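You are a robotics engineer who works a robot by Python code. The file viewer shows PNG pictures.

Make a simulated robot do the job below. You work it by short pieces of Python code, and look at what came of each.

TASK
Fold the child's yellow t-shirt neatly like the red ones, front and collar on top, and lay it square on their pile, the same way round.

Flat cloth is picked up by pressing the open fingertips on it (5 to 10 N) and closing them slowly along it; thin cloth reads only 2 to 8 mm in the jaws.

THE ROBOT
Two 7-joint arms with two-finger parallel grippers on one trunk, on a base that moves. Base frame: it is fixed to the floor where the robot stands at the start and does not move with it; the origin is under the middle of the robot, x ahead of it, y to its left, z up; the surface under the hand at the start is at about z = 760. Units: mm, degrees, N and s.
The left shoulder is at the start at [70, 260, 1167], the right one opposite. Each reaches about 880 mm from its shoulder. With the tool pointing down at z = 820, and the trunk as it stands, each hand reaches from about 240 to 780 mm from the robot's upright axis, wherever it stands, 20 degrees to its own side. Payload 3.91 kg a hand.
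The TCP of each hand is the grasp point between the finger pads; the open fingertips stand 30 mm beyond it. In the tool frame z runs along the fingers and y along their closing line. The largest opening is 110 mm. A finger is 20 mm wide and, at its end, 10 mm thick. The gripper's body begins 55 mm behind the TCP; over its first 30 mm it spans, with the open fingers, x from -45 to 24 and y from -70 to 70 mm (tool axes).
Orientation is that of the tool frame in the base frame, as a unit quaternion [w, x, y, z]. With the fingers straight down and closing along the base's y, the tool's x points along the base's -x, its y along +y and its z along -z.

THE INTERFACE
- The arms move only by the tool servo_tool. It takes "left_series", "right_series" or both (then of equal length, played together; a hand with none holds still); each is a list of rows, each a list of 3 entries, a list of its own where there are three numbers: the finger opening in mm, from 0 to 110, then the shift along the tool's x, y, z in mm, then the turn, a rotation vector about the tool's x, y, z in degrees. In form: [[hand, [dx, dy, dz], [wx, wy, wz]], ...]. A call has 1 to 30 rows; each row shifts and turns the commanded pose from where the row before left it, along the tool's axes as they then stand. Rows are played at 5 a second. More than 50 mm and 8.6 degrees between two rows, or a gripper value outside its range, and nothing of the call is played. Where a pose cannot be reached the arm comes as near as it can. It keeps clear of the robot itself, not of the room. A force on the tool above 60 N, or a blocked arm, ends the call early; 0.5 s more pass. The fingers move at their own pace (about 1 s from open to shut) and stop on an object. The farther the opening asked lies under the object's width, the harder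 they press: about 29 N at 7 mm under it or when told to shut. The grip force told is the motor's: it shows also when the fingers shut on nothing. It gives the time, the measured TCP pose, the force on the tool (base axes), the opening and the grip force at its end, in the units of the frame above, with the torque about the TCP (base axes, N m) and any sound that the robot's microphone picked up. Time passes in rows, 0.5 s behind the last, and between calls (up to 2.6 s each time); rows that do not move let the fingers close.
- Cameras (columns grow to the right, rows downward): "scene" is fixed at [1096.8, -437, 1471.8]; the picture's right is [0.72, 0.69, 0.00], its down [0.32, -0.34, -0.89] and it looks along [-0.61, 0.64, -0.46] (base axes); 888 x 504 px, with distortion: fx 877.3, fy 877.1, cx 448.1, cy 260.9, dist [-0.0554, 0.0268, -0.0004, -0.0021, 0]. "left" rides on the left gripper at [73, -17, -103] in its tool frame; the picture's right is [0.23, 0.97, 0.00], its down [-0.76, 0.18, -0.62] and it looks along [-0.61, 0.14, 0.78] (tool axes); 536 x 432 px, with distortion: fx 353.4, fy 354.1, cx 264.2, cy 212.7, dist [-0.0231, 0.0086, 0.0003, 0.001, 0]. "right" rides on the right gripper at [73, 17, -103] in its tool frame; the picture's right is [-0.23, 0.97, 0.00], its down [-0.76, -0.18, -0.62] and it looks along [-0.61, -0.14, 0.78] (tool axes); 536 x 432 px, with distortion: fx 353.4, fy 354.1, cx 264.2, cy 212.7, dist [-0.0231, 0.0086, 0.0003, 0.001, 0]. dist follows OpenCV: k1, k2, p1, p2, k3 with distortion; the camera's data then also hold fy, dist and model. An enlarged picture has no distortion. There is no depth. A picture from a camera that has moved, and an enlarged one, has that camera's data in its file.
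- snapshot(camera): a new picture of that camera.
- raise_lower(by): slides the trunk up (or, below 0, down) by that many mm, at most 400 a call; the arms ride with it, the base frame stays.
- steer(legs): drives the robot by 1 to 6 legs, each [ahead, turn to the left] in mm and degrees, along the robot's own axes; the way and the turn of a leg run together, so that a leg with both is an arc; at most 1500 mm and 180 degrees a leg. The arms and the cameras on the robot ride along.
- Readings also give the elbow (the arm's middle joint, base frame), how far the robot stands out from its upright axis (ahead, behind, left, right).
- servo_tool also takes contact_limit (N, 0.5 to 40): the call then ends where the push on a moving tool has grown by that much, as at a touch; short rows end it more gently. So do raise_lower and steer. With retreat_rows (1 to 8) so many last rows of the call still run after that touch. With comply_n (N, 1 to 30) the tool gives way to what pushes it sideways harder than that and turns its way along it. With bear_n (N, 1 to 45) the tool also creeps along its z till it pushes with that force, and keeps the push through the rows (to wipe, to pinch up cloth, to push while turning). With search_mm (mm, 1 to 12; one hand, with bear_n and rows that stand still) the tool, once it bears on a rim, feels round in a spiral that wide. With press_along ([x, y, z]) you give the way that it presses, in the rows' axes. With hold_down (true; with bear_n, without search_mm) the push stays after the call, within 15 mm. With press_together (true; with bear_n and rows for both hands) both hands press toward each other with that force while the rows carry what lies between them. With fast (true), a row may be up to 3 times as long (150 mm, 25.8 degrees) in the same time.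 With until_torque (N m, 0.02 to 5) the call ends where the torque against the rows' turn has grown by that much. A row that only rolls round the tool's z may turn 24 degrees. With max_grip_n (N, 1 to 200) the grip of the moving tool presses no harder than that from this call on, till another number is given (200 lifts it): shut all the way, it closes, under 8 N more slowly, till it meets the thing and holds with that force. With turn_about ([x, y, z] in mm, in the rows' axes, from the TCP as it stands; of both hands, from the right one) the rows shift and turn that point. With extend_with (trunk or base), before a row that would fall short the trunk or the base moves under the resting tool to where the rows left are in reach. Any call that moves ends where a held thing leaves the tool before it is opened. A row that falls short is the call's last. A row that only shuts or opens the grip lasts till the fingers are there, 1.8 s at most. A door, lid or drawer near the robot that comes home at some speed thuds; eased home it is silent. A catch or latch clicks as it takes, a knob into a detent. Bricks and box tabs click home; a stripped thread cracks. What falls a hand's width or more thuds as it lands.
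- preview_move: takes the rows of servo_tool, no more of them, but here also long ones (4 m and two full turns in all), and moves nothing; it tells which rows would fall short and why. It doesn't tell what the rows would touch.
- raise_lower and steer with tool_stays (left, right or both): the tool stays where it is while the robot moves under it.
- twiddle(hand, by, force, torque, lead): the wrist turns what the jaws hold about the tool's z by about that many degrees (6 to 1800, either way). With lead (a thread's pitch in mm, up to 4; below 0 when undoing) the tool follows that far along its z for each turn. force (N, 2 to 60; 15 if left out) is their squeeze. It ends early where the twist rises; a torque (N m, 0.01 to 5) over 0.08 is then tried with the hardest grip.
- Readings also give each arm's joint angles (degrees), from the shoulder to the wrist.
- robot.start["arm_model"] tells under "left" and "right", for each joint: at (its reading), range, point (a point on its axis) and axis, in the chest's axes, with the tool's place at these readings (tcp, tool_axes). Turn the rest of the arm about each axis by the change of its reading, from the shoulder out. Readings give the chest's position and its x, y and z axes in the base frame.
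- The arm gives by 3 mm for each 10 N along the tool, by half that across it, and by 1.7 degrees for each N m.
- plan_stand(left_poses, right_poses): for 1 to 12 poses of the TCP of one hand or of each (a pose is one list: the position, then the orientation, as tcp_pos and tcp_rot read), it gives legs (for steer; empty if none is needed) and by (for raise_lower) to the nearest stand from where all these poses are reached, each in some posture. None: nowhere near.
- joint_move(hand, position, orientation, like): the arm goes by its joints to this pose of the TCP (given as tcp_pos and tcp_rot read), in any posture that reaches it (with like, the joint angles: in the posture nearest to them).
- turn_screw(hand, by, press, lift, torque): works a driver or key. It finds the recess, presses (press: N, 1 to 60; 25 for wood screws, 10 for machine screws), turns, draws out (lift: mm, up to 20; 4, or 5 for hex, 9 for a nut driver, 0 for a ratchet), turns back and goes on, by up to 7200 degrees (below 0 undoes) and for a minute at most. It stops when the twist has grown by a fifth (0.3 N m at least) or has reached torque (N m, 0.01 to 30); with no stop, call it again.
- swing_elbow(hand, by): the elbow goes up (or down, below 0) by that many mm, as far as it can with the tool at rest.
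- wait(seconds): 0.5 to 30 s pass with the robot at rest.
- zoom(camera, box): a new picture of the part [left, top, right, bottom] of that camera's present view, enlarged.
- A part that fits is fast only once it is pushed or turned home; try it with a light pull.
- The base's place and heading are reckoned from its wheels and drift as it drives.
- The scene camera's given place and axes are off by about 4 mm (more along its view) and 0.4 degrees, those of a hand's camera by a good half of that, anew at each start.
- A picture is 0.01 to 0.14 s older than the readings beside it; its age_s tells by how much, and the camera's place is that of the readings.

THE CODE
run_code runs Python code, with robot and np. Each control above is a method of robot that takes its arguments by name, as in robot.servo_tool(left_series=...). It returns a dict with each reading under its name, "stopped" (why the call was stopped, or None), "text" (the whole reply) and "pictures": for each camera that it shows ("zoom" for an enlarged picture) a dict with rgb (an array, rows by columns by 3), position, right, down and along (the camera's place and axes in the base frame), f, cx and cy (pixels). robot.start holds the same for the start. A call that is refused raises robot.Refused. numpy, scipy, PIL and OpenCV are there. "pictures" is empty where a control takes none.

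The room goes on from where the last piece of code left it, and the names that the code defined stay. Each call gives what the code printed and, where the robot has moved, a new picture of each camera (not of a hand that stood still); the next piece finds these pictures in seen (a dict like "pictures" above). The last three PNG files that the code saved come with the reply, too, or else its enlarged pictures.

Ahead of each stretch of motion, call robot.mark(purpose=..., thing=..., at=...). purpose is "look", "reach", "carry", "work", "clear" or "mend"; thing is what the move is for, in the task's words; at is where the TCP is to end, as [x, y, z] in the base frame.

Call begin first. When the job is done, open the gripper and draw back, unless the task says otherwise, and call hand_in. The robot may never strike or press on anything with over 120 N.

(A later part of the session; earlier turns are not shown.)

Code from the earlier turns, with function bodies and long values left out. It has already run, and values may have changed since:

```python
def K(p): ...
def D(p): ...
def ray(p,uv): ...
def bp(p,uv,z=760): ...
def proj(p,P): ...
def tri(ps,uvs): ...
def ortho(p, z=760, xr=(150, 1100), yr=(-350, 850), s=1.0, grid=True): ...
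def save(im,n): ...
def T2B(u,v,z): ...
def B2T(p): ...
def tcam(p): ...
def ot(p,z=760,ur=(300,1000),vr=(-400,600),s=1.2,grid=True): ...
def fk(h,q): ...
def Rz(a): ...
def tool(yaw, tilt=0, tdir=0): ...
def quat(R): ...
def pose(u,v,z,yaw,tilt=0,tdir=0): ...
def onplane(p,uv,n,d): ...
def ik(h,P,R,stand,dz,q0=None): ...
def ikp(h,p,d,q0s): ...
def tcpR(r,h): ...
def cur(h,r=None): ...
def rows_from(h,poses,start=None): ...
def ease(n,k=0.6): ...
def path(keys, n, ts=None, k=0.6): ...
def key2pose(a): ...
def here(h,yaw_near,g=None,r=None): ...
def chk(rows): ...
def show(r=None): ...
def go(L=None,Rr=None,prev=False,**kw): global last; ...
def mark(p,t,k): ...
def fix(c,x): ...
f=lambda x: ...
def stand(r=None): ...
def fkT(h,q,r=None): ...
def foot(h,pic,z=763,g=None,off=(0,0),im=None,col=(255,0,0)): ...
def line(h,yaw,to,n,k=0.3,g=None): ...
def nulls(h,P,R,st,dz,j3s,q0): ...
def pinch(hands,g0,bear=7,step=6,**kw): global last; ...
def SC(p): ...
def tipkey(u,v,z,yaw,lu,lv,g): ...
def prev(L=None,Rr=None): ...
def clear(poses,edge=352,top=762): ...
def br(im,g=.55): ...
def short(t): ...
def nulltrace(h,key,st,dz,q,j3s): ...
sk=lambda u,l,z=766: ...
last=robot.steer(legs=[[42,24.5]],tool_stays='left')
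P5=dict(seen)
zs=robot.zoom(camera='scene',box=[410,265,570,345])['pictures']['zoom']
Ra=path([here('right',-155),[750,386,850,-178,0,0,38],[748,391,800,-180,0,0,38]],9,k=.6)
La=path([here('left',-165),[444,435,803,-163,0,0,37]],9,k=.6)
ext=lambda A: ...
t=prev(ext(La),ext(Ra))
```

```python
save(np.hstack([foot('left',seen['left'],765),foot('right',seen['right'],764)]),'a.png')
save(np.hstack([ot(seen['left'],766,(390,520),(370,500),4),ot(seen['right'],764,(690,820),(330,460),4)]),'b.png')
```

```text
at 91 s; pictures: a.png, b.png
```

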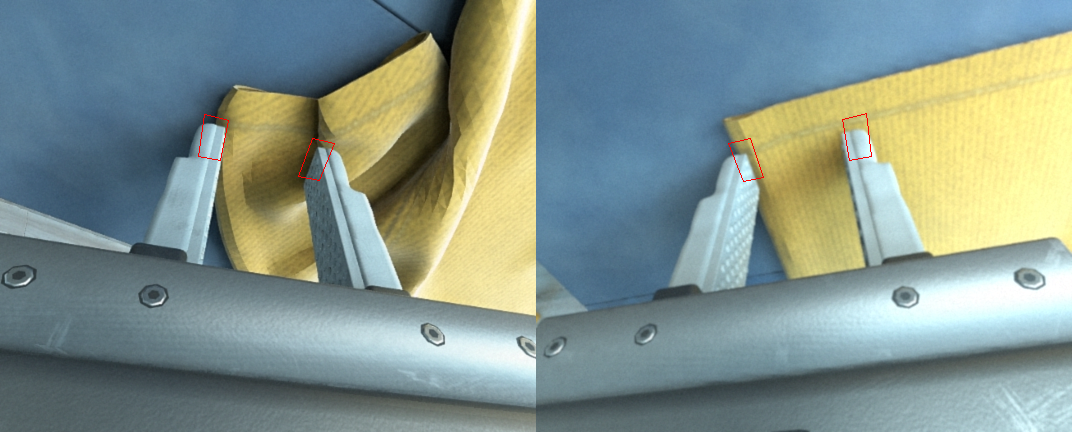

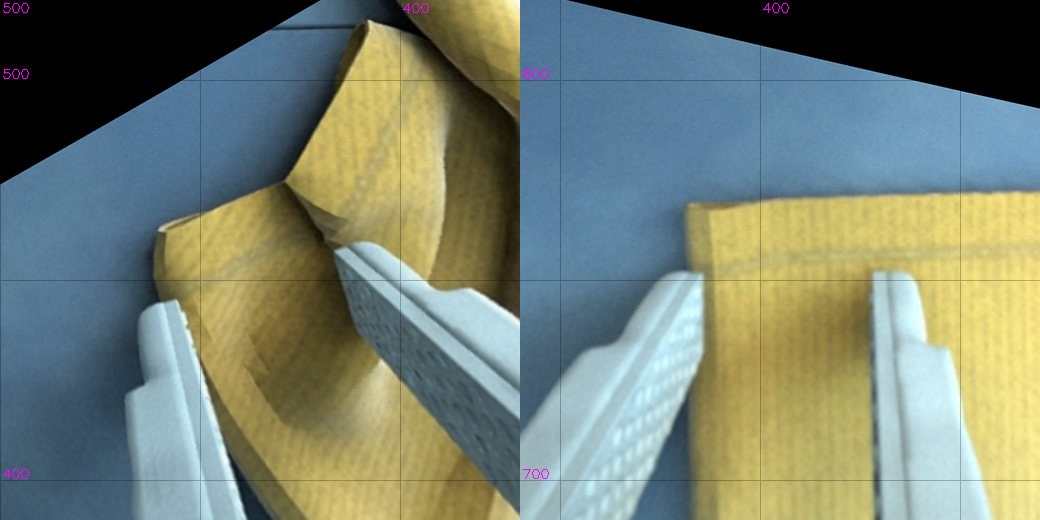

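```python
mark("work","left side of the yellow t-shirt",[748,373,792])
L=line('left',-163,[445,431,795,-163,0,0,37],1);Rr=line('right',-180,[749,391,795,-180,0,0,39.6],1)
go(L*5,Rr*5,bear_n=7)
def pinch2(spec,bear=7,n=7):
    # spec: hand -> shift (du,dv) of the hand while its fingers close
    global last
    a={}
    for h,(du,dv) in spec.items():
        p,R=cur(h);g0=last[h+'_grip_width'];d=R.T@T2B(du,dv,0)/n;d[2]=0
        gs=np.linspace(g0,0,n+1)[1:]
        a[h+'_series']=[[float(g),[float(x) for x in d],[0,0,0]] for g in gs]+[[0,[0,0,0],[0,0,0]]]*4
    last=robot.servo_tool(**a,bear_n=bear);show()
pinch2({'left':(0,0),'right':(0,-16)})
```

```text
[(5, np.float64(8.9), np.float64(0.4)), (5, np.float64(4.3), np.float64(0.5))]
t 92.1 stopped None chest z 1166.2
left [444.7, 430.1, 792.9, -162.8, 0.3, -0.3, 36.7] F [0.3, 1.2, 6.1] grip 0.1 q [89.8, 9.7, -115.0, 116.4, -67.0, -11.2, 6.7]
right [748.6, 390.5, 792.1, -180.3, 0.1, 0.2, 39.6] F [0.7, 0.6, 6.3] grip 0.2 q [86.6, -9.0, -125.8, 35.5, -64.6, 25.8, -13.4]
["left joints allow a turn about the tool's z of: [180.0, -160.0]", "right joints allow a turn about the tool's z of: [200.0, -180.0]"]
t 94.6 stopped None chest z 1166.2
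left [444.4, 429.4, 792.8, -162.8, 0.5, -0.3, 3.4] F [1.1, -0.8, 7.0] grip 28.7 q [89.8, 9.7, -114.9, 116.5, -67.1, -11.3, 6.8]
right [748.3, 375.9, 791.9, -180.3, 0.1, 0.2, 5.6] F [-0.2, 1.4, 8.3] grip 4.2 q [87.5, -4.9, -122.4, 42.4, -64.9, 21.1, -12.0]
["left joints allow a turn about the tool's z of: [180.0, -160.0]", "right joints allow a turn about the tool's z of: [220.0, -180.0]"]
at 95 s; pictures: scene, right, left
```

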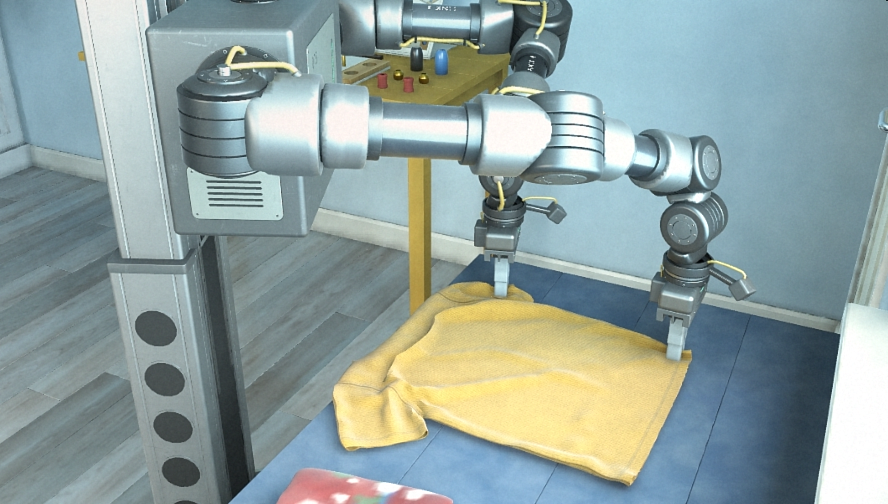

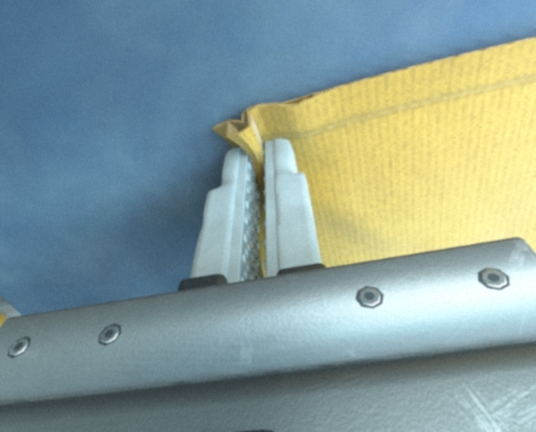

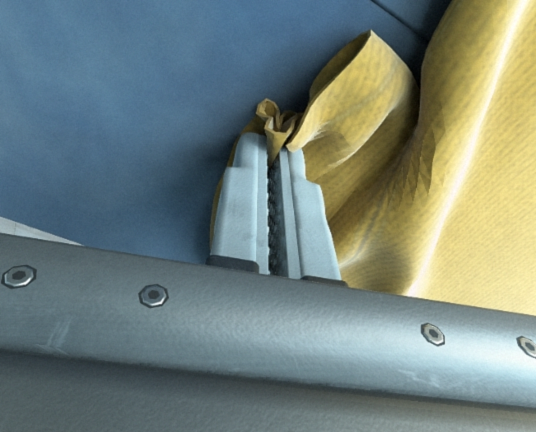

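```python
mark("work","left side of the yellow t-shirt",tipkey(748,294,776,-180,0,40,0))
kl=[here('left',-163,0),tipkey(428,462,778,-150,0,0,0),tipkey(424,462,812,-152,0,0,0),tipkey(424,418,872,-165,0,0,0),tipkey(424,326,897,-188,0,-3,0),tipkey(424,236,862,-210,0,-11,0),tipkey(425,190,806,-222,0,-16,0),tipkey(425,180,782,-225,0,-17,0)]
kr=[here('right',-180,0),tipkey(748,376,767,-180,0,0,0),tipkey(748,373,776,-180,0,3,0),tipkey(748,360,793,-180,0,10,0),tipkey(748,334,802,-180,0,21,0),tipkey(748,309,794,-180,0,32,0),tipkey(748,297,782,-180,0,38,0),tipkey(748,294,777,-180,0,40,0)]
ts=[0,.13,.23,.39,.58,.78,.92,1]
La=path(kl,26,ts,.3);Ra=path(kr,26,ts,.3)
t=prev(La,Ra);print(t,chk(rows_from('left',La)),clear(Ra))
print([round(np.linalg.norm(a[0]+a[1][:,2]*30-b[0]-b[1][:,2]*30)) for a,b in zip(La,Ra)])
if 'short' not in t:
    go(La,Ra)
```

```text
every row is in reach (26, np.float64(23.5), np.float64(5.8)) 35.1
[315, 322, 327, 331, 334, 336, 338, 339, 339, 339, 338, 338, 337, 338, 338, 338, 338, 338, 339, 339, 340, 340, 341, 342, 342, 343]
[(26, np.float64(23.5), np.float64(5.8)), (26, np.float64(8.0), np.float64(2.7))]
t 100.3 stopped None chest z 1166.3
left [426.2, 188.8, 807.9, -224.6, -0.5, -17.0, 3.4] F [0.3, 0.1, 0.3] grip 29.2 q [88.1, -15.4, -111.5, 109.6, -53.5, -10.4, -38.7]
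right [748.0, 272.8, 796.3, -180.0, 0.0, 40.1, 3.2] F [1.8, -0.2, 1.5] grip 29.0 q [77.3, 40.6, -103.3, 89.0, -30.2, 3.8, -19.2]
["left joints allow a turn about the tool's z of: [140.0, -210.0]", "right joints allow a turn about the tool's z of: [210.0, -170.0]"]
at 100 s; pictures: scene, right, left
```

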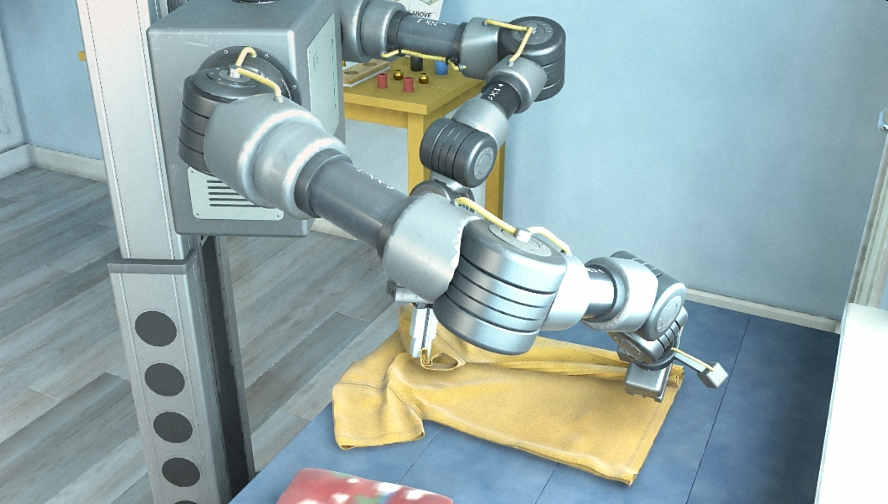

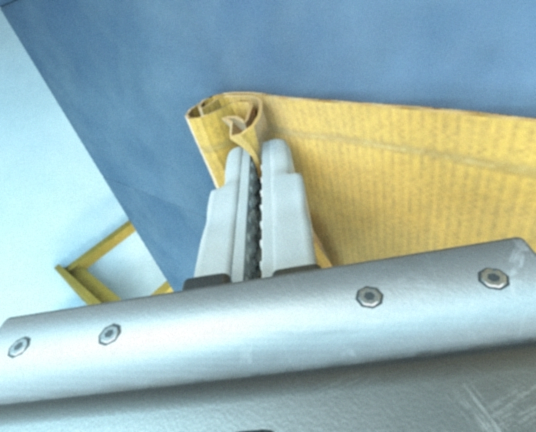

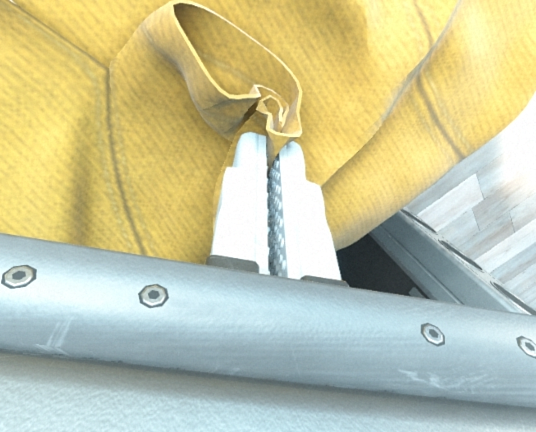

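```python
P6=dict(seen)
zs=robot.zoom(camera='scene',box=[320,280,720,500])['pictures']['zoom'];save(zs['rgb'],'c.png')
save(ot(P6['right'],766,(640,820),(180,420),3.5),'a.png')
save(ot(P6['left'],770,(320,560),(80,380),3),'b.png')
print(B2T(bp(P6['right'],[(186,116),(215,180)],768)).round(1))
print(B2T(bp(SC(P6['scene']),[(632,486),(401,310)],765)).round(1))
```

```text
[[757.4 347.2 768. ]
 [718.4 342.9 768. ]]
[[773.5  62.  765. ]
 [334.1 290.9 765. ]]
at 100 s; pictures: c.png, a.png, b.png
```

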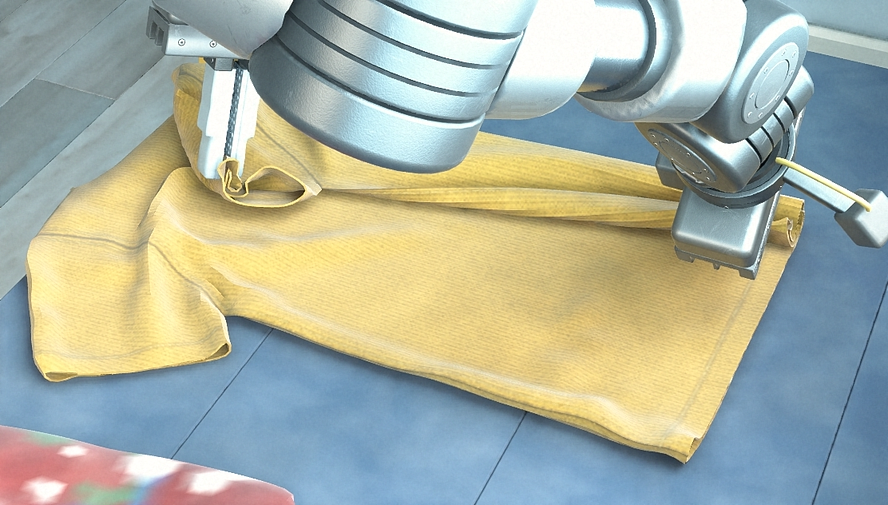

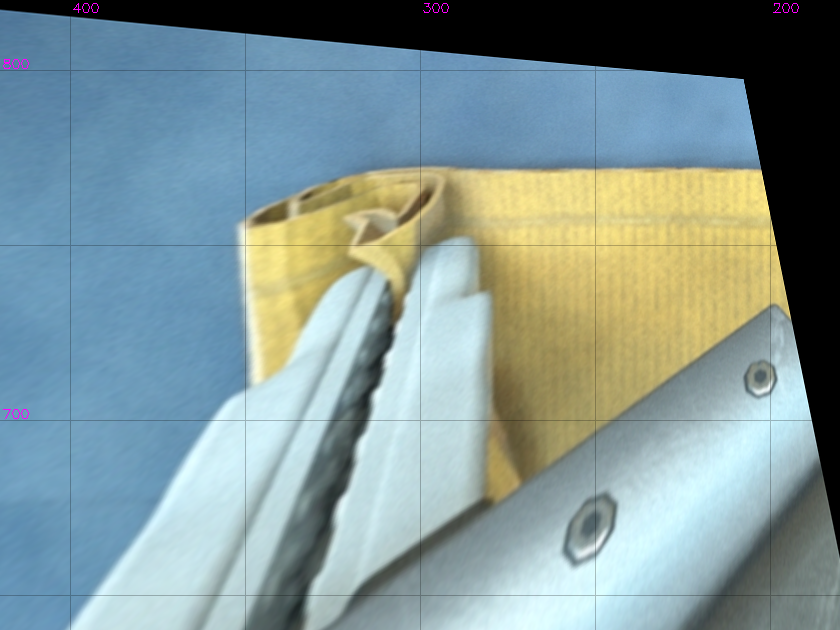

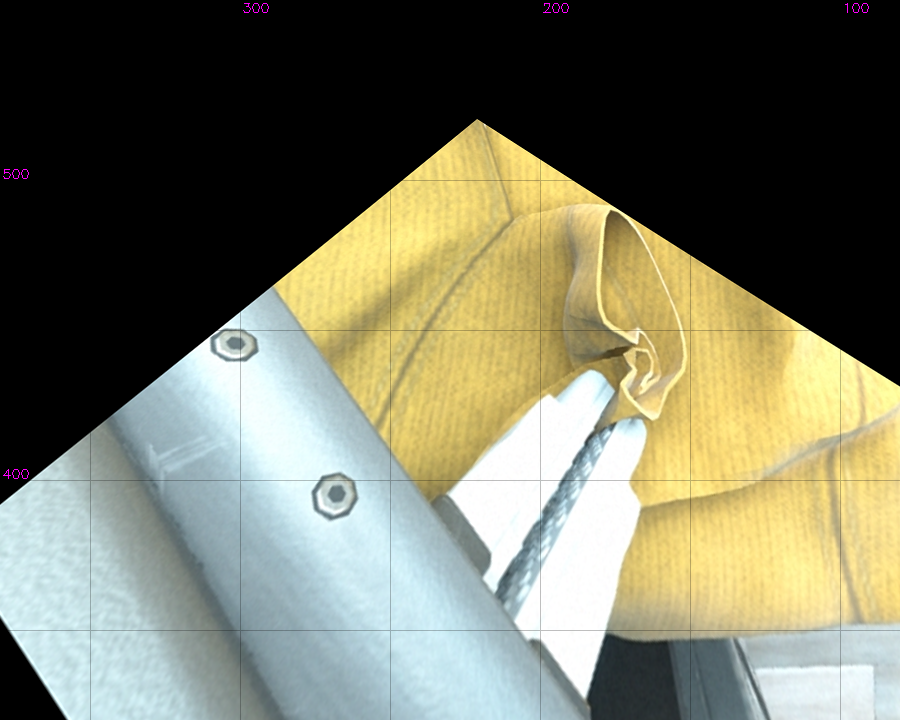

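```python
# scene camera brought into the present odometry frame by the hem corners seen by both cameras
OFF=np.array([-7.5,2.5,0])
def SC2(p):
    q=SC(p);q['position']=q['position']+T2B(*OFF);return q
c=SC2(zs)
X,e=tri([P6['left'],c],[(110,70),(321,189)]);print('armpit',B2T(X).round(1),e)
X,e=tri([P6['left'],c],[(177,5),(307,193)]);print('sleeve corner',B2T(X).round(1),e)
X,e=tri([P6['right'],c],[(187,116),(804,200)]);print('fold at hem',B2T(X).round(1),e)
for z in(770,776,782):print(z,B2T(bp(c,[(175,66),(482,131),(560,143),(650,159),(790,196)],z)).round(0)[:,:2].tolist())
print('right edge',B2T(bp(c,[(232,315),(400,377),(560,420),(686,462)],764)).round(0)[:,:2].tolist())
```

```text
armpit [483.1 208.  766.4] [3.3, 3.3]
sleeve corner [487.2 175.2 784.2] [2.5, 2.5]
fold at hem [767.3 320.9 781.5] [2.0, 2.0]
770 [[323.0, 294.0], [550.0, 315.0], [602.0, 326.0], [662.0, 335.0], [756.0, 335.0]]
776 [[328.0, 285.0], [553.0, 306.0], [605.0, 317.0], [664.0, 326.0], [757.0, 326.0]]
782 [[333.0, 276.0], [556.0, 297.0], [608.0, 308.0], [667.0, 317.0], [759.0, 317.0]]
right edge [[488.0, 66.0], [599.0, 60.0], [692.0, 67.0], [763.0, 66.0]]
at 100 s; pictures: none, as the robot has not moved
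```

```python
mark("clear","left side of the yellow t-shirt",tipkey(748,296,782,-180,0,5,46))
kl=[here('left',-225,0),tipkey(426,181,784,-225,0,-16,22),tipkey(427,183,792,-222,0,-14,42),tipkey(445,215,880,-205,0,-6,44)]
kr=[here('right',-180,0),tipkey(748,291,779,-180,0,33,14),tipkey(748,292,783,-180,0,20,34),tipkey(748,294,782,-180,0,4,46)]
ts=[0,.25,.5,1]
La=path(kl,10,ts,.2);Ra=path(kr,10,ts,.2)
t=prev(La,Ra);print(t,chk(rows_from('right',Ra)))
if 'short' not in t:
    go(La,Ra)
    zs=robot.zoom(camera='scene',box=[320,280,720,500])['pictures']['zoom']
```

```text
every row is in reach (10, np.float64(4.9), np.float64(5.9))
[(10, np.float64(24.0), np.float64(4.3)), (10, np.float64(4.9), np.float64(5.9))]
t 102.9 stopped None chest z 1167.2
left [444.7, 218.1, 909.8, -205.2, 0.1, -6.0, 44.6] F [-0.5, 0.3, -0.1] grip 0.0 q [102.5, -16.6, -99.7, 111.7, -67.5, 4.8, -11.4]
right [748.1, 292.7, 811.9, -180.1, 0.2, 4.0, 44.3] F [0.3, -0.1, -0.5] grip 0.0 q [91.0, 15.7, -113.7, 72.4, -63.8, 8.2, -6.5]
["left joints allow a turn about the tool's z of: [160.0, -180.0]", "right joints allow a turn about the tool's z of: [190.0, -180.0]"]
at 103 s; pictures: scene, right, left, 184_zoom.png
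```

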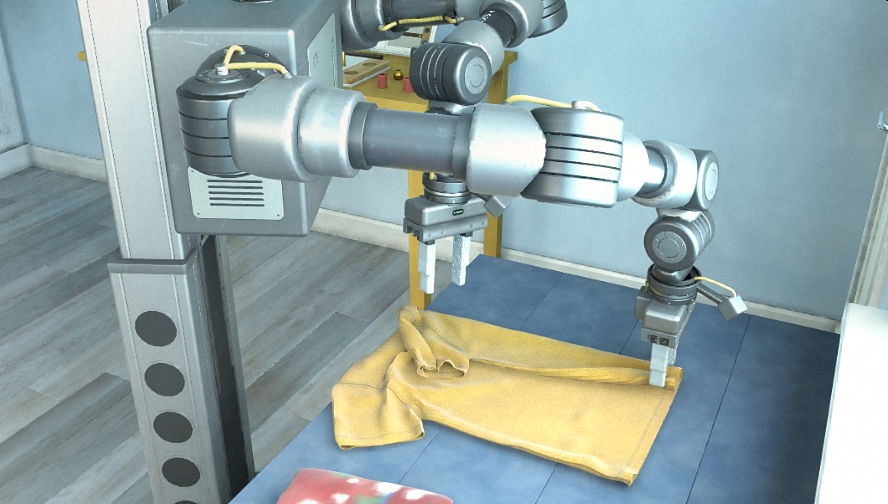

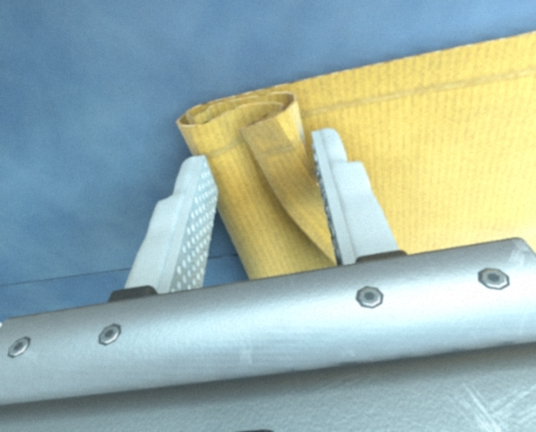

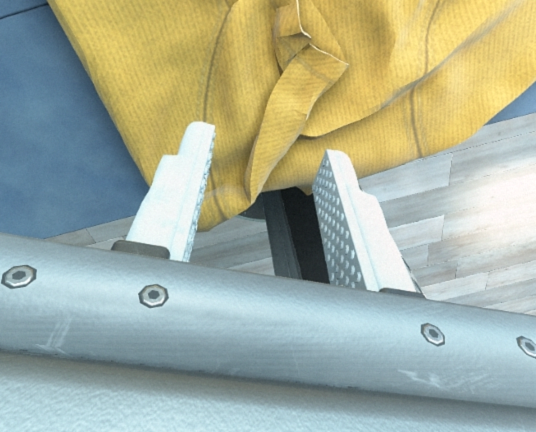

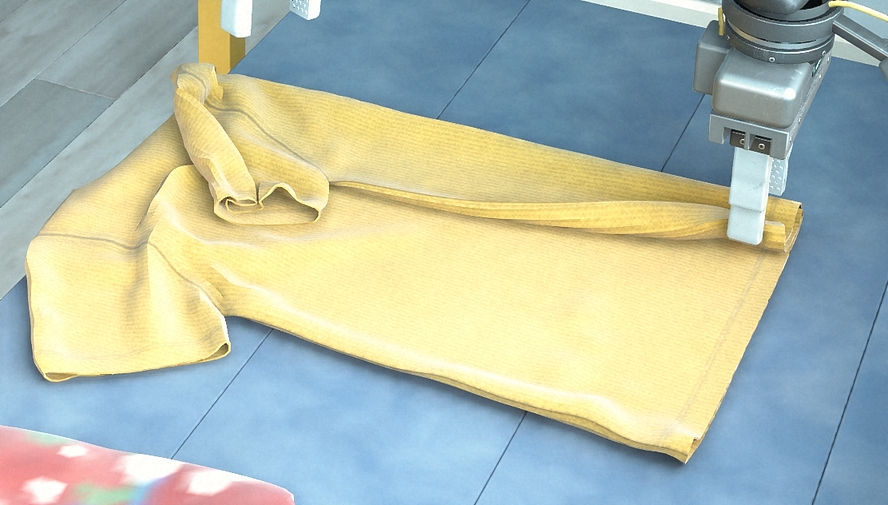

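```python
P7=dict(seen)
save(np.hstack([ot(P7['left'],775,(280,500),(100,380),2.6),ot(P7['right'],773,(600,820),(200,380),2.6)]),'a.png')
z2=robot.zoom(camera='scene',box=[350,290,500,390])['pictures']['zoom'];save(z2['rgb'],'b.png')
c=SC2(zs)
X,e=tri([P7['right'],c],[(243,128),(787,221)]);print('curl end',B2T(X).round(1),e)
X,e=tri([P7['right'],c],[(177,121),(803,203)]);print('fold at hem',B2T(X).round(1),e)
X,e=tri([P7['left'],c],[(347,66),(213,208)]);print('sleeve tip',B2T(X).round(1),e)
X,e=tri([P7['left'],c],[(312,42),(253,198)]);print('sleeve curl',B2T(X).round(1),e)
```

```text
curl end [760.1 301.9 773.8] [1.5, 1.5]
fold at hem [765.5 331.3 769.7] [0.2, 0.2]
sleeve tip [434.7 147.9 771.2] [3.0, 3.0]
sleeve curl [454.  169.1 771.9] [4.4, 4.4]
at 103 s; pictures: a.png, b.png
```

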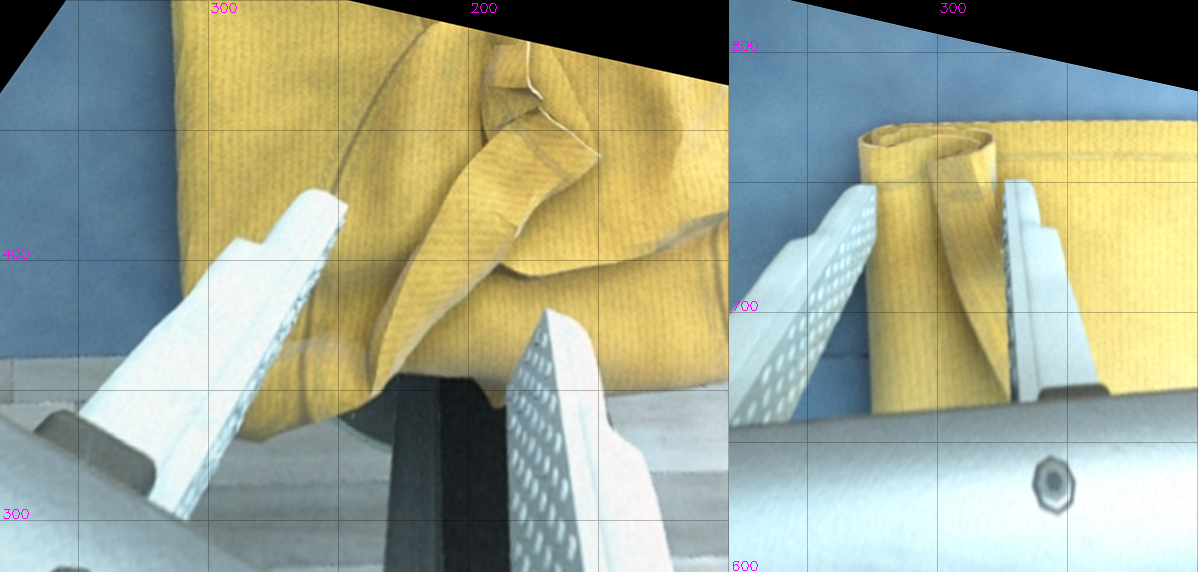

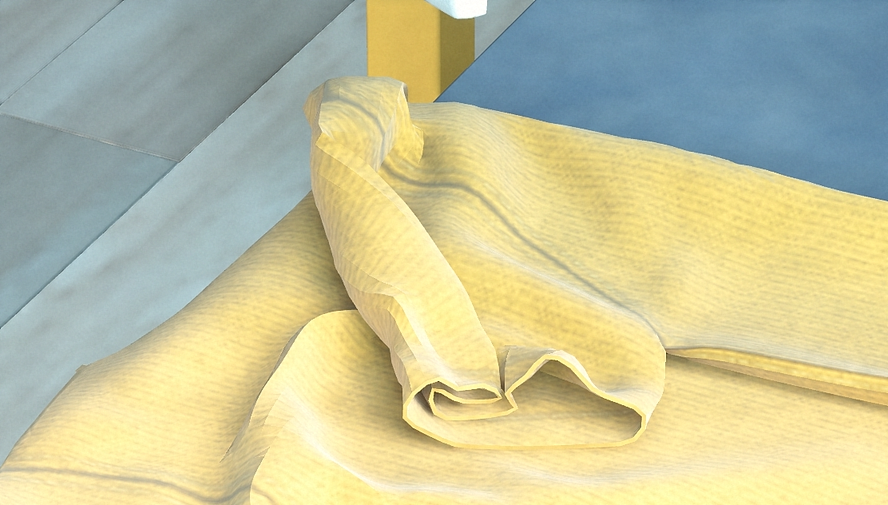

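```python
mark("work","left side of the yellow t-shirt",tipkey(748,205,800,-180,0,0,44))
kr=[here('right',-180),tipkey(747,286,773,-180,0,-2,44),tipkey(747,272,771,-180,0,-2,44),tipkey(747,218,771,-180,0,-2,44),tipkey(747,200,790,-180,0,0,44),tipkey(747,192,850,-180,0,0,44)]
Ra=path(kr,13,[0,.15,.27,.65,.78,1],.2);t=prev(None,Ra);print(t)
if 'short' not in t:
    go(None,Ra)
    zs=robot.zoom(camera='scene',box=[320,280,720,500])['pictures']['zoom']
```

```text
every row is in reach
[(13, np.float64(21.5), np.float64(3.7))]
t 105.9 stopped None chest z 1165.4
left [444.3, 218.2, 910.0, -205.3, 0.1, -6.0, 44.6] F [-0.1, -0.3, 0.1] grip 0.0 q [102.7, -16.6, -99.5, 111.7, -67.6, 5.0, -11.4]
right [746.6, 192.1, 880.3, -180.1, -0.2, -0.1, 44.3] F [0.2, 0.2, -0.1] grip 0.1 q [100.4, 29.2, -113.8, 89.9, -71.4, 9.3, -4.7]
["right joints allow a turn about the tool's z of: [180.0, -180.0]"]
at 106 s; pictures: scene, right, 189_zoom.png
```

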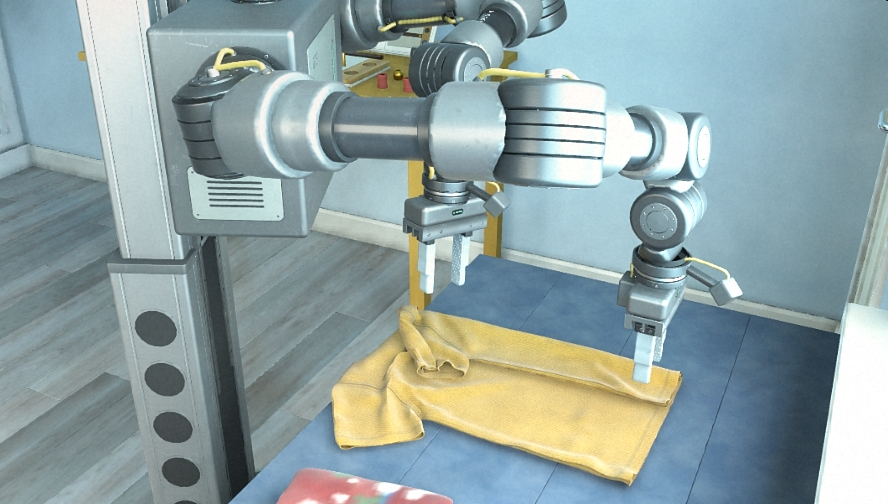

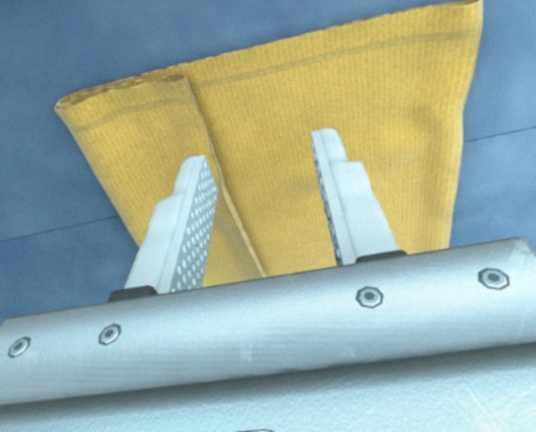

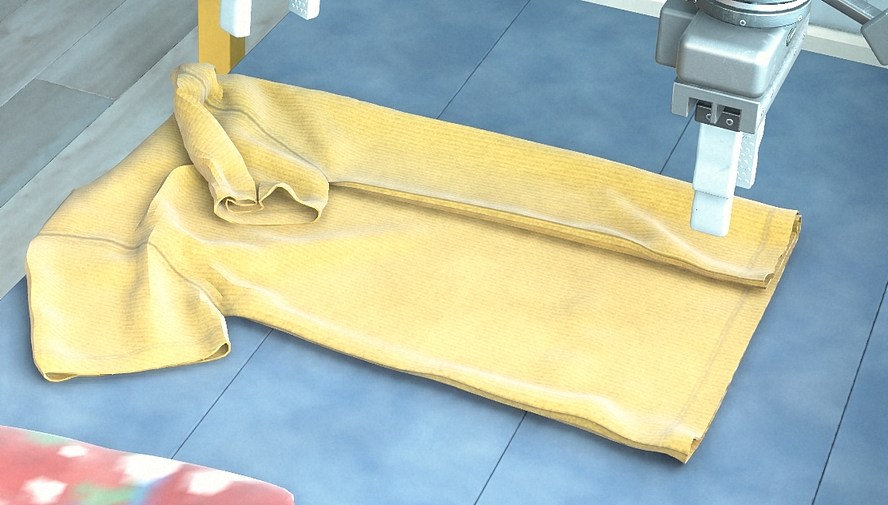

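```python
robot.mark(purpose="reach",thing="right side of the yellow t-shirt",at=[float(a) for a in T2B(440,-10,792)])
last=robot.steer(legs=[[0,-35]],tool_stays='left');show();print(stand())
```

```text
t 112.2 stopped None chest z 1165.5
left [444.2, 219.4, 910.0, -205.3, 0.4, -5.9, 44.6] F [-0.1, 0.1, 0.2] grip 0.1 q [110.3, 6.9, -112.3, 144.1, -58.9, -8.1, 26.7]
right [639.4, -165.0, 880.1, -214.9, -0.5, 0.1, 44.3] F [-0.1, -0.2, -0.6] grip 0.0 q [100.2, 29.1, -113.4, 89.5, -71.8, 9.4, -5.1]
[]
((np.float64(125.50920826160268), np.float64(185.23174307214637), np.float64(-10.001900127284431)), np.float64(-1.5))
at 112 s; pictures: scene, right
```

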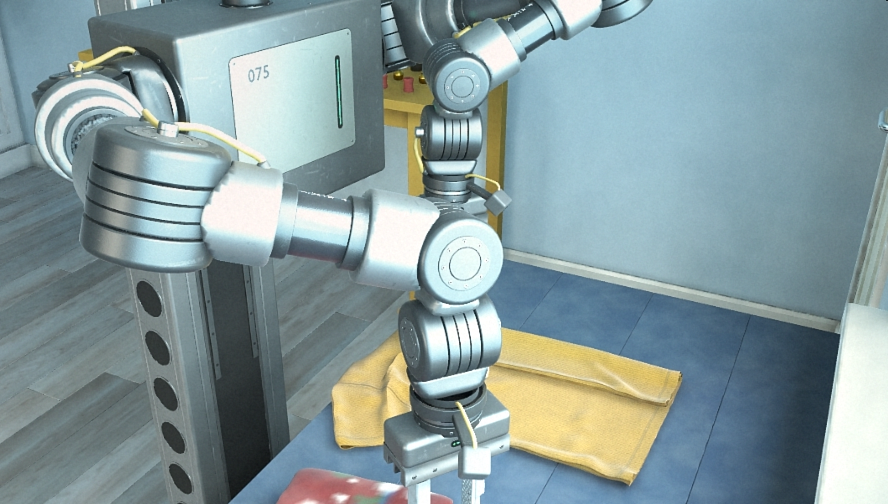

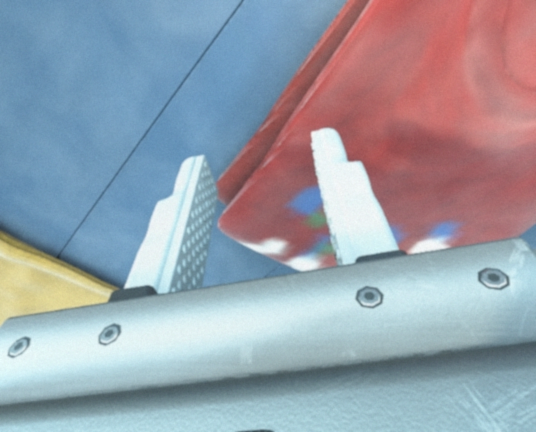

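```python
pl=robot.snapshot(camera='left')['pictures']['left']
print(B2T(bp(pl,[(312,42),(347,66),(270,95),(247,180)],776)).round(0))
mark("work","left sleeve of the yellow t-shirt",tipkey(408,160,778,-225,0,0,0))
kl=[here('left',-205),tipkey(456,214,815,-222,0,-2,6),tipkey(455,211,776,-225,0,-2,0),tipkey(446,200,772,-225,0,-2,0),tipkey(410,163,774,-225,0,-3,0),tipkey(405,157,800,-222,0,-4,0),tipkey(440,165,850,-210,0,-4,14)]
La=path(kl,17,[0,.2,.36,.44,.72,.83,1],.1);t=prev(La);print(t,chk(rows_from('left',La)))
save(ot(pl,775,(280,500),(100,380),2.6),'a.png')
```

```text
[[459. 172. 776.]
 [439. 151. 776.]
 [433. 205. 776.]
 [372. 236. 776.]]
every row is in reach (17, np.float64(24.8), np.float64(6.3))
at 112 s; pictures: scene, a.png
```

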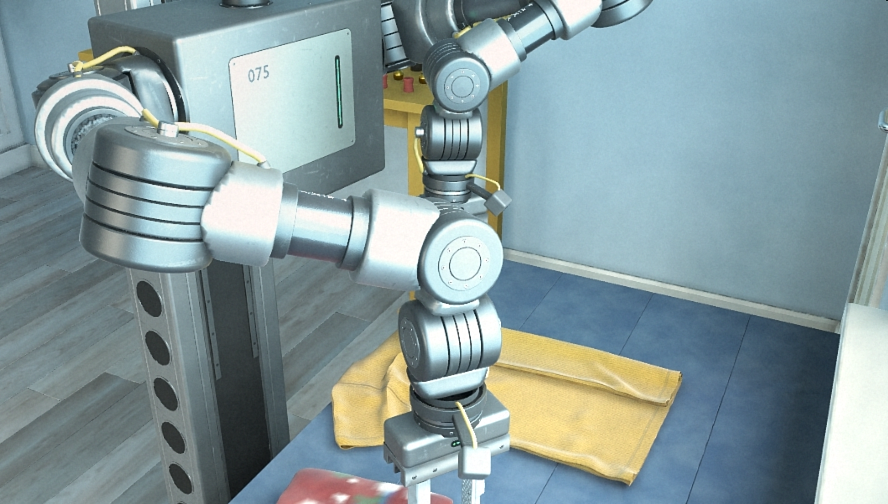

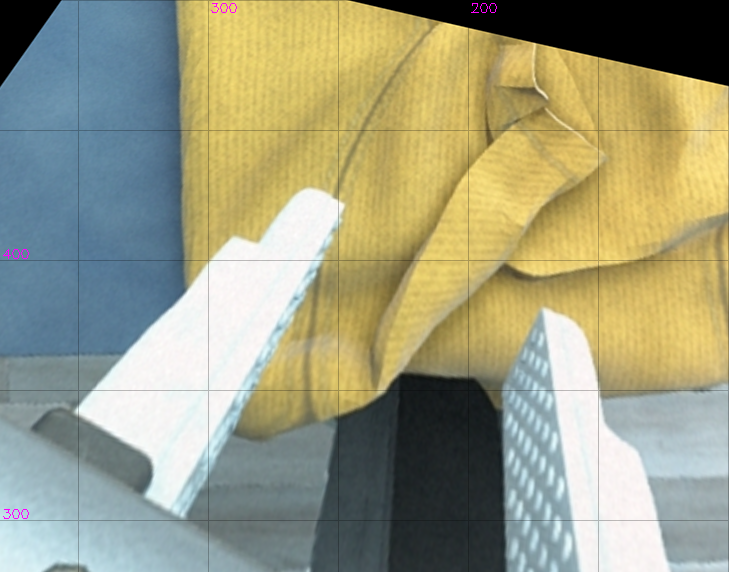

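```python
go(La);
```

```text
[(17, np.float64(24.8), np.float64(6.3))]
t 116.2 stopped None chest z 1165.4
left [439.6, 166.9, 880.3, -210.3, 0.2, -4.1, 14.0] F [-0.0, 0.2, -0.2] grip 0.0 q [104.8, -1.8, -111.5, 134.0, -61.5, -7.3, 21.7]
right [640.0, -164.6, 880.0, -214.9, -0.5, 0.1, 44.3] F [0.2, 0.4, -0.4] grip 0.0 q [100.1, 28.9, -113.4, 89.3, -71.8, 9.4, -5.2]
["left joints allow a turn about the tool's z of: [190.0, -150.0]"]
at 116 s; pictures: scene, left
```

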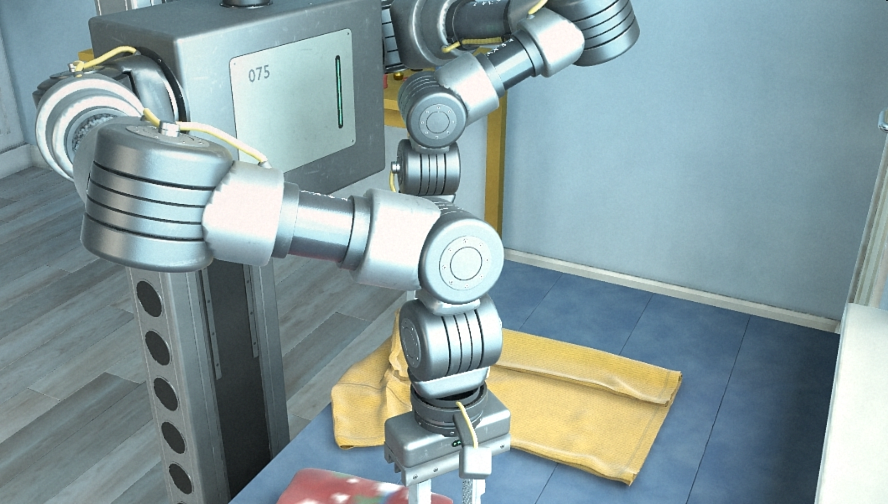

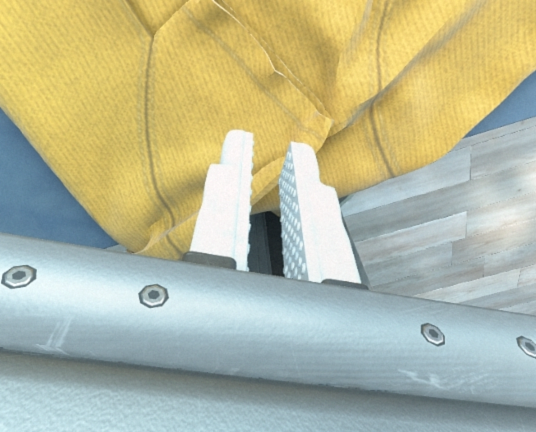

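```python
P8=dict(seen);save(ot(P8['left'],772,(280,520),(0,360),2.6),'a.png')
mark("reach","right hem corner and sleeve of the yellow t-shirt",[744,88,815])
La=path([here('left',-210),[660,118,880,-188,0,0,39],[744,88,818,-180,0,0,39]],12,k=.6)
Ra=path([here('right',-215),[490,-50,875,-228,0,0,39],[431,-10,818,-233,0,0,39]],12,k=.6)
ext=lambda A,d=32.:A+[(A[-1][0]-np.array([0,0,d]),A[-1][1],A[-1][2])]
t=prev(ext(La),ext(Ra));print(t)
if 'short' not in t: go(La,Ra)
```

```text
every row is in reach
[(12, np.float64(34.5), np.float64(3.5)), (12, np.float64(28.9), np.float64(2.0))]
t 119.1 stopped None chest z 1165.1
left [744.3, 89.4, 816.7, -179.9, -0.2, 0.1, 39.4] F [-1.0, 0.3, 1.2] grip 0.1 q [92.2, -14.2, -130.7, 44.0, -60.3, 30.1, -14.4]
right [430.5, -10.2, 818.1, -232.9, -0.1, 0.1, 38.3] F [0.4, -0.0, -0.1] grip 0.1 q [93.4, 14.4, -117.0, 134.6, -68.3, -15.5, 69.3]
["left joints allow a turn about the tool's z of: [170.0, -220.0]", "right joints allow a turn about the tool's z of: [100.0, -240.0]"]
at 119 s; pictures: scene, right, left, a.png
```

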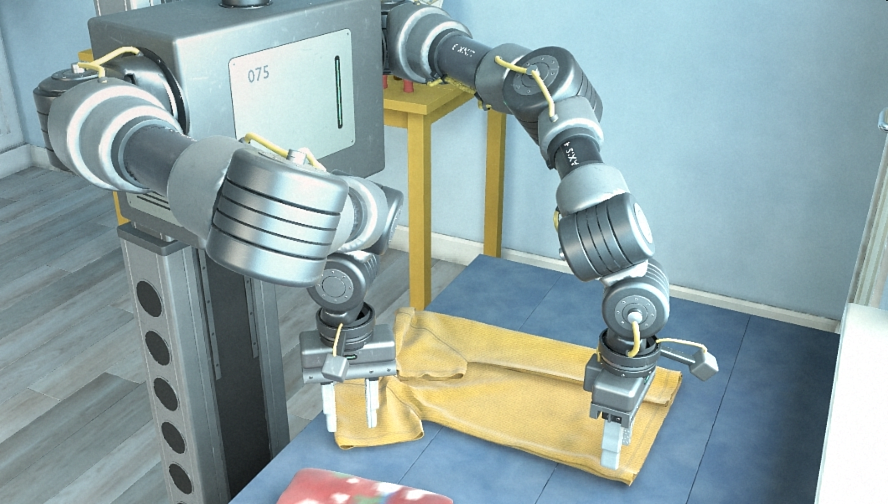

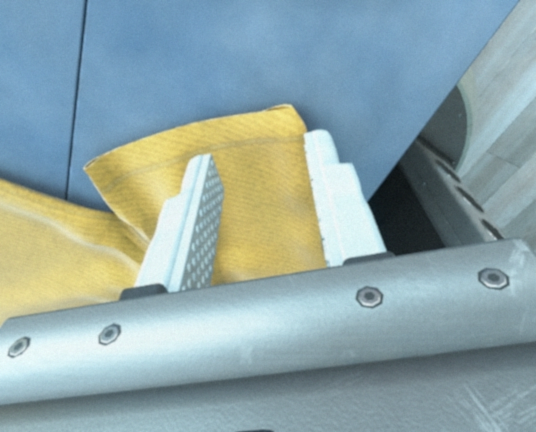

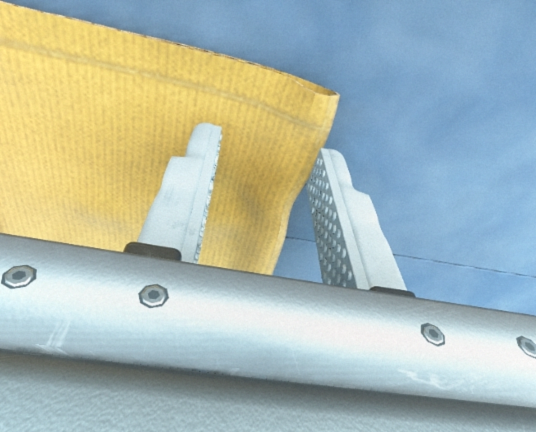

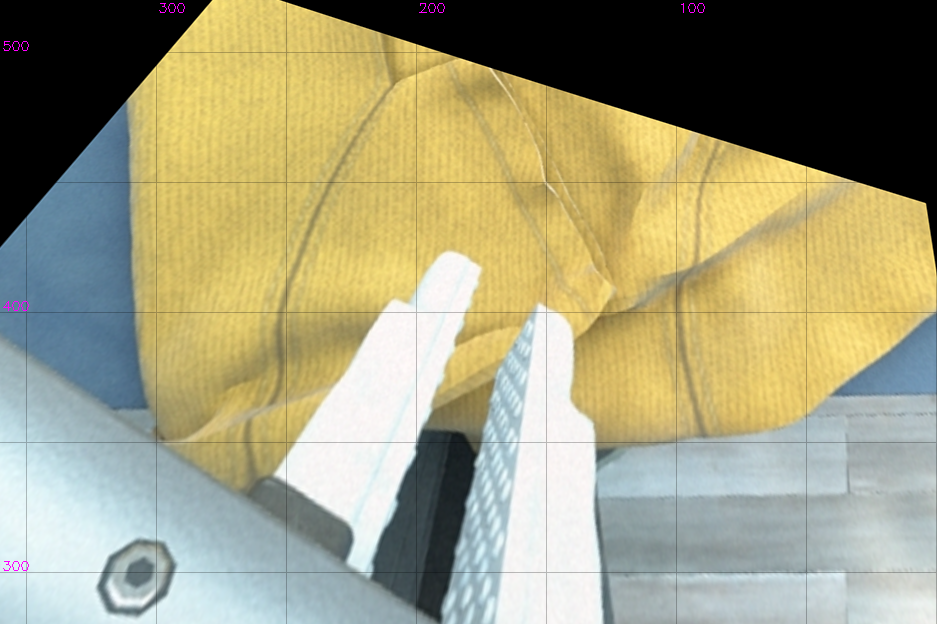

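```python
save(np.hstack([foot('left',seen['left'],765),foot('right',seen['right'],765)]),'a.png')
save(np.hstack([ot(seen['left'],766,(670,800),(30,200),3.5),ot(seen['right'],765,(390,520),(-70,100),3.5)]),'b.png')
```

```text
at 119 s; pictures: a.png, b.png
```

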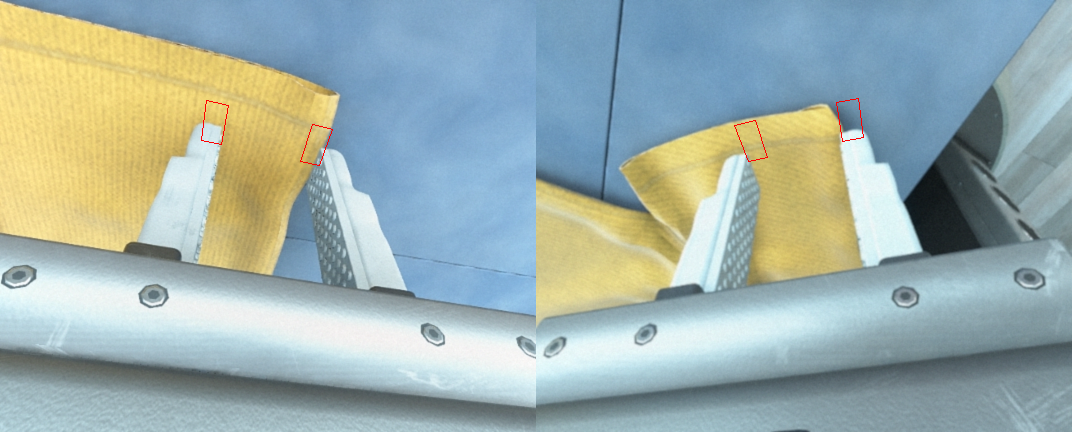

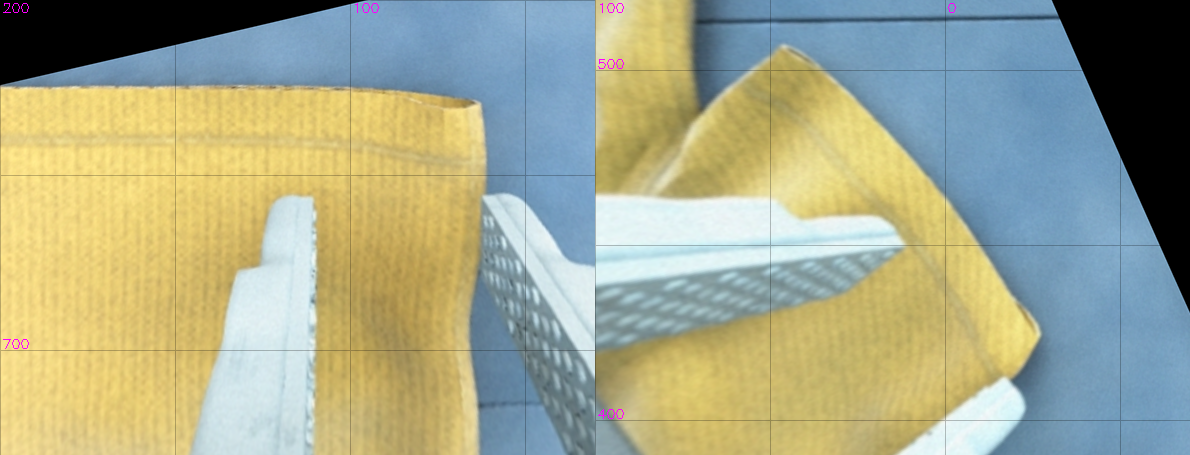

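```python
L=line('left',-180,[751,87,797,-180,0,0,39.4],3);Rr=line('right',-233,[428,6,798,-233,0,0,38.3],3)
go(L,Rr)
L=line('left',-180,[751,87,794,-180,0,0,39.4],1);Rr=line('right',-233,[428,6,794,-233,0,0,38.3],1)
go(L*4,Rr*4,bear_n=7)
mark("work","right side of the yellow t-shirt",[751,96,792])
pinch2({'left':(0,9),'right':(0,0)})
```

```text
[(3, np.float64(7.9), np.float64(0.1)), (3, np.float64(9.8), np.float64(0.1))]
t 120.3 stopped None chest z 1165.1
left [750.8, 86.9, 796.6, -179.7, -0.1, -0.2, 39.4] F [-0.6, 0.3, 0.1] grip 0.0 q [89.0, -16.3, -134.2, 37.8, -58.4, 32.7, -15.7]
right [428.9, 5.7, 797.9, -232.9, -0.1, 0.1, 38.3] F [0.3, 0.1, 0.3] grip 0.0 q [90.3, 11.3, -117.7, 131.8, -68.4, -17.8, 69.9]
["left joints allow a turn about the tool's z of: [170.0, -210.0]", "right joints allow a turn about the tool's z of: [100.0, -240.0]"]
[(4, np.float64(2.6), np.float64(0.4)), (4, np.float64(4.0), np.float64(0.2))]
t 121.2 stopped None chest z 1165.4
left [750.7, 86.4, 792.4, -180.3, 0.5, 0.0, 39.4] F [0.2, 0.0, 7.6] grip 0.0 q [88.3, -17.0, -135.1, 36.9, -58.0, 32.6, -16.0]
right [427.2, 6.8, 792.2, -233.4, 0.3, -0.4, 38.3] F [1.6, -0.6, 8.9] grip 0.1 q [89.4, 10.7, -118.3, 131.3, -68.7, -18.9, 70.7]
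["left joints allow a turn about the tool's z of: [170.0, -200.0]", "right joints allow a turn about the tool's z of: [100.0, -240.0]"]
t 123.6 stopped None chest z 1165.1
left [750.6, 94.1, 792.5, -180.3, 0.1, -0.1, 5.0] F [-1.1, -1.4, 6.8] grip 3.7 q [88.9, -15.0, -133.4, 39.7, -58.1, 30.9, -16.1]
right [426.5, 6.6, 792.3, -233.2, 0.1, -0.2, 4.7] F [-0.6, -0.9, 6.2] grip 4.2 q [89.4, 10.7, -118.2, 131.4, -68.8, -18.8, 70.6]
["left joints allow a turn about the tool's z of: [170.0, -210.0]", "right joints allow a turn about the tool's z of: [100.0, -240.0]"]
at 124 s; pictures: scene, right, left
```

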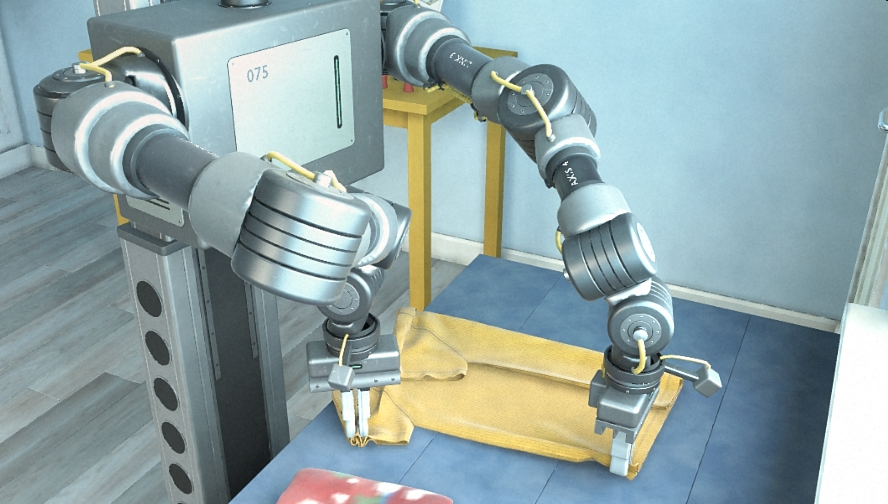

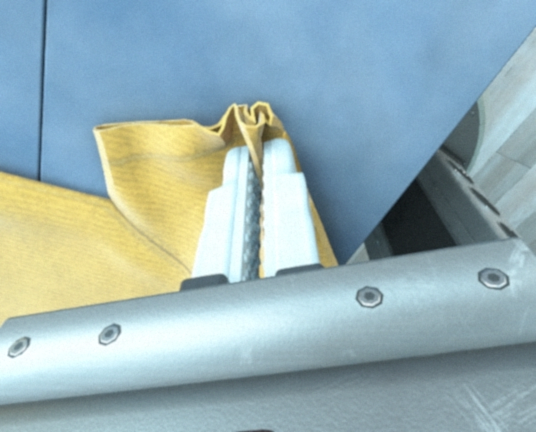

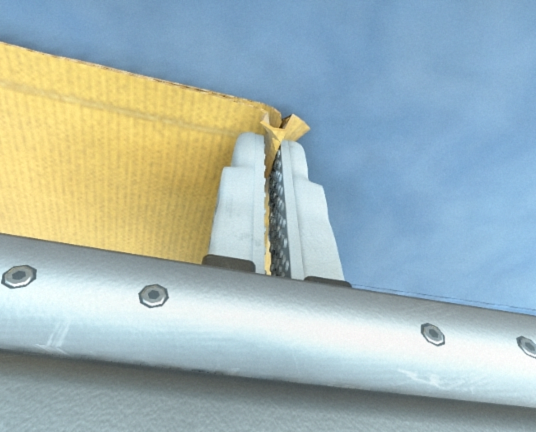

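```python
mark("work","right side of the yellow t-shirt",tipkey(422,-27,774,-233,0,0,0))
Ra=path([here('right',-233,0),tipkey(426,3,769,-233,0,0,0),tipkey(422,-27,774,-233,0,0,0)],5,[0,.3,1],.3)
La=path([here('left',-180,0),tipkey(751,94,767,-180,0,0,0)],5,k=.3)
t=prev(La,Ra);print(t)
if 'short' not in t:
    go(La,Ra)
    zs=robot.zoom(camera='scene',box=[310,280,720,500])['pictures']['zoom']
    save(ot(SC2(zs),768,(280,820),(-80,400),1.7),'a.png')
```

```text
every row is in reach
[(5, np.float64(1.0), np.float64(0.1)), (5, np.float64(10.6), np.float64(0.3))]
t 125.1 stopped None chest z 1165.1
left [751.5, 95.9, 793.4, -180.3, 0.0, 0.0, 5.0] F [-0.7, -0.3, 0.9] grip 3.5 q [88.4, -14.8, -131.1, 38.5, -60.6, 29.6, -18.5]
right [422.8, -27.3, 801.3, -233.2, 0.3, -0.2, 4.3] F [1.2, 0.4, -0.3] grip 2.8 q [90.7, 16.9, -118.7, 135.1, -68.8, -19.4, 67.7]
["left joints allow a turn about the tool's z of: [170.0, -210.0]", "right joints allow a turn about the tool's z of: [100.0, -240.0]"]
at 125 s; pictures: scene, right, a.png
```

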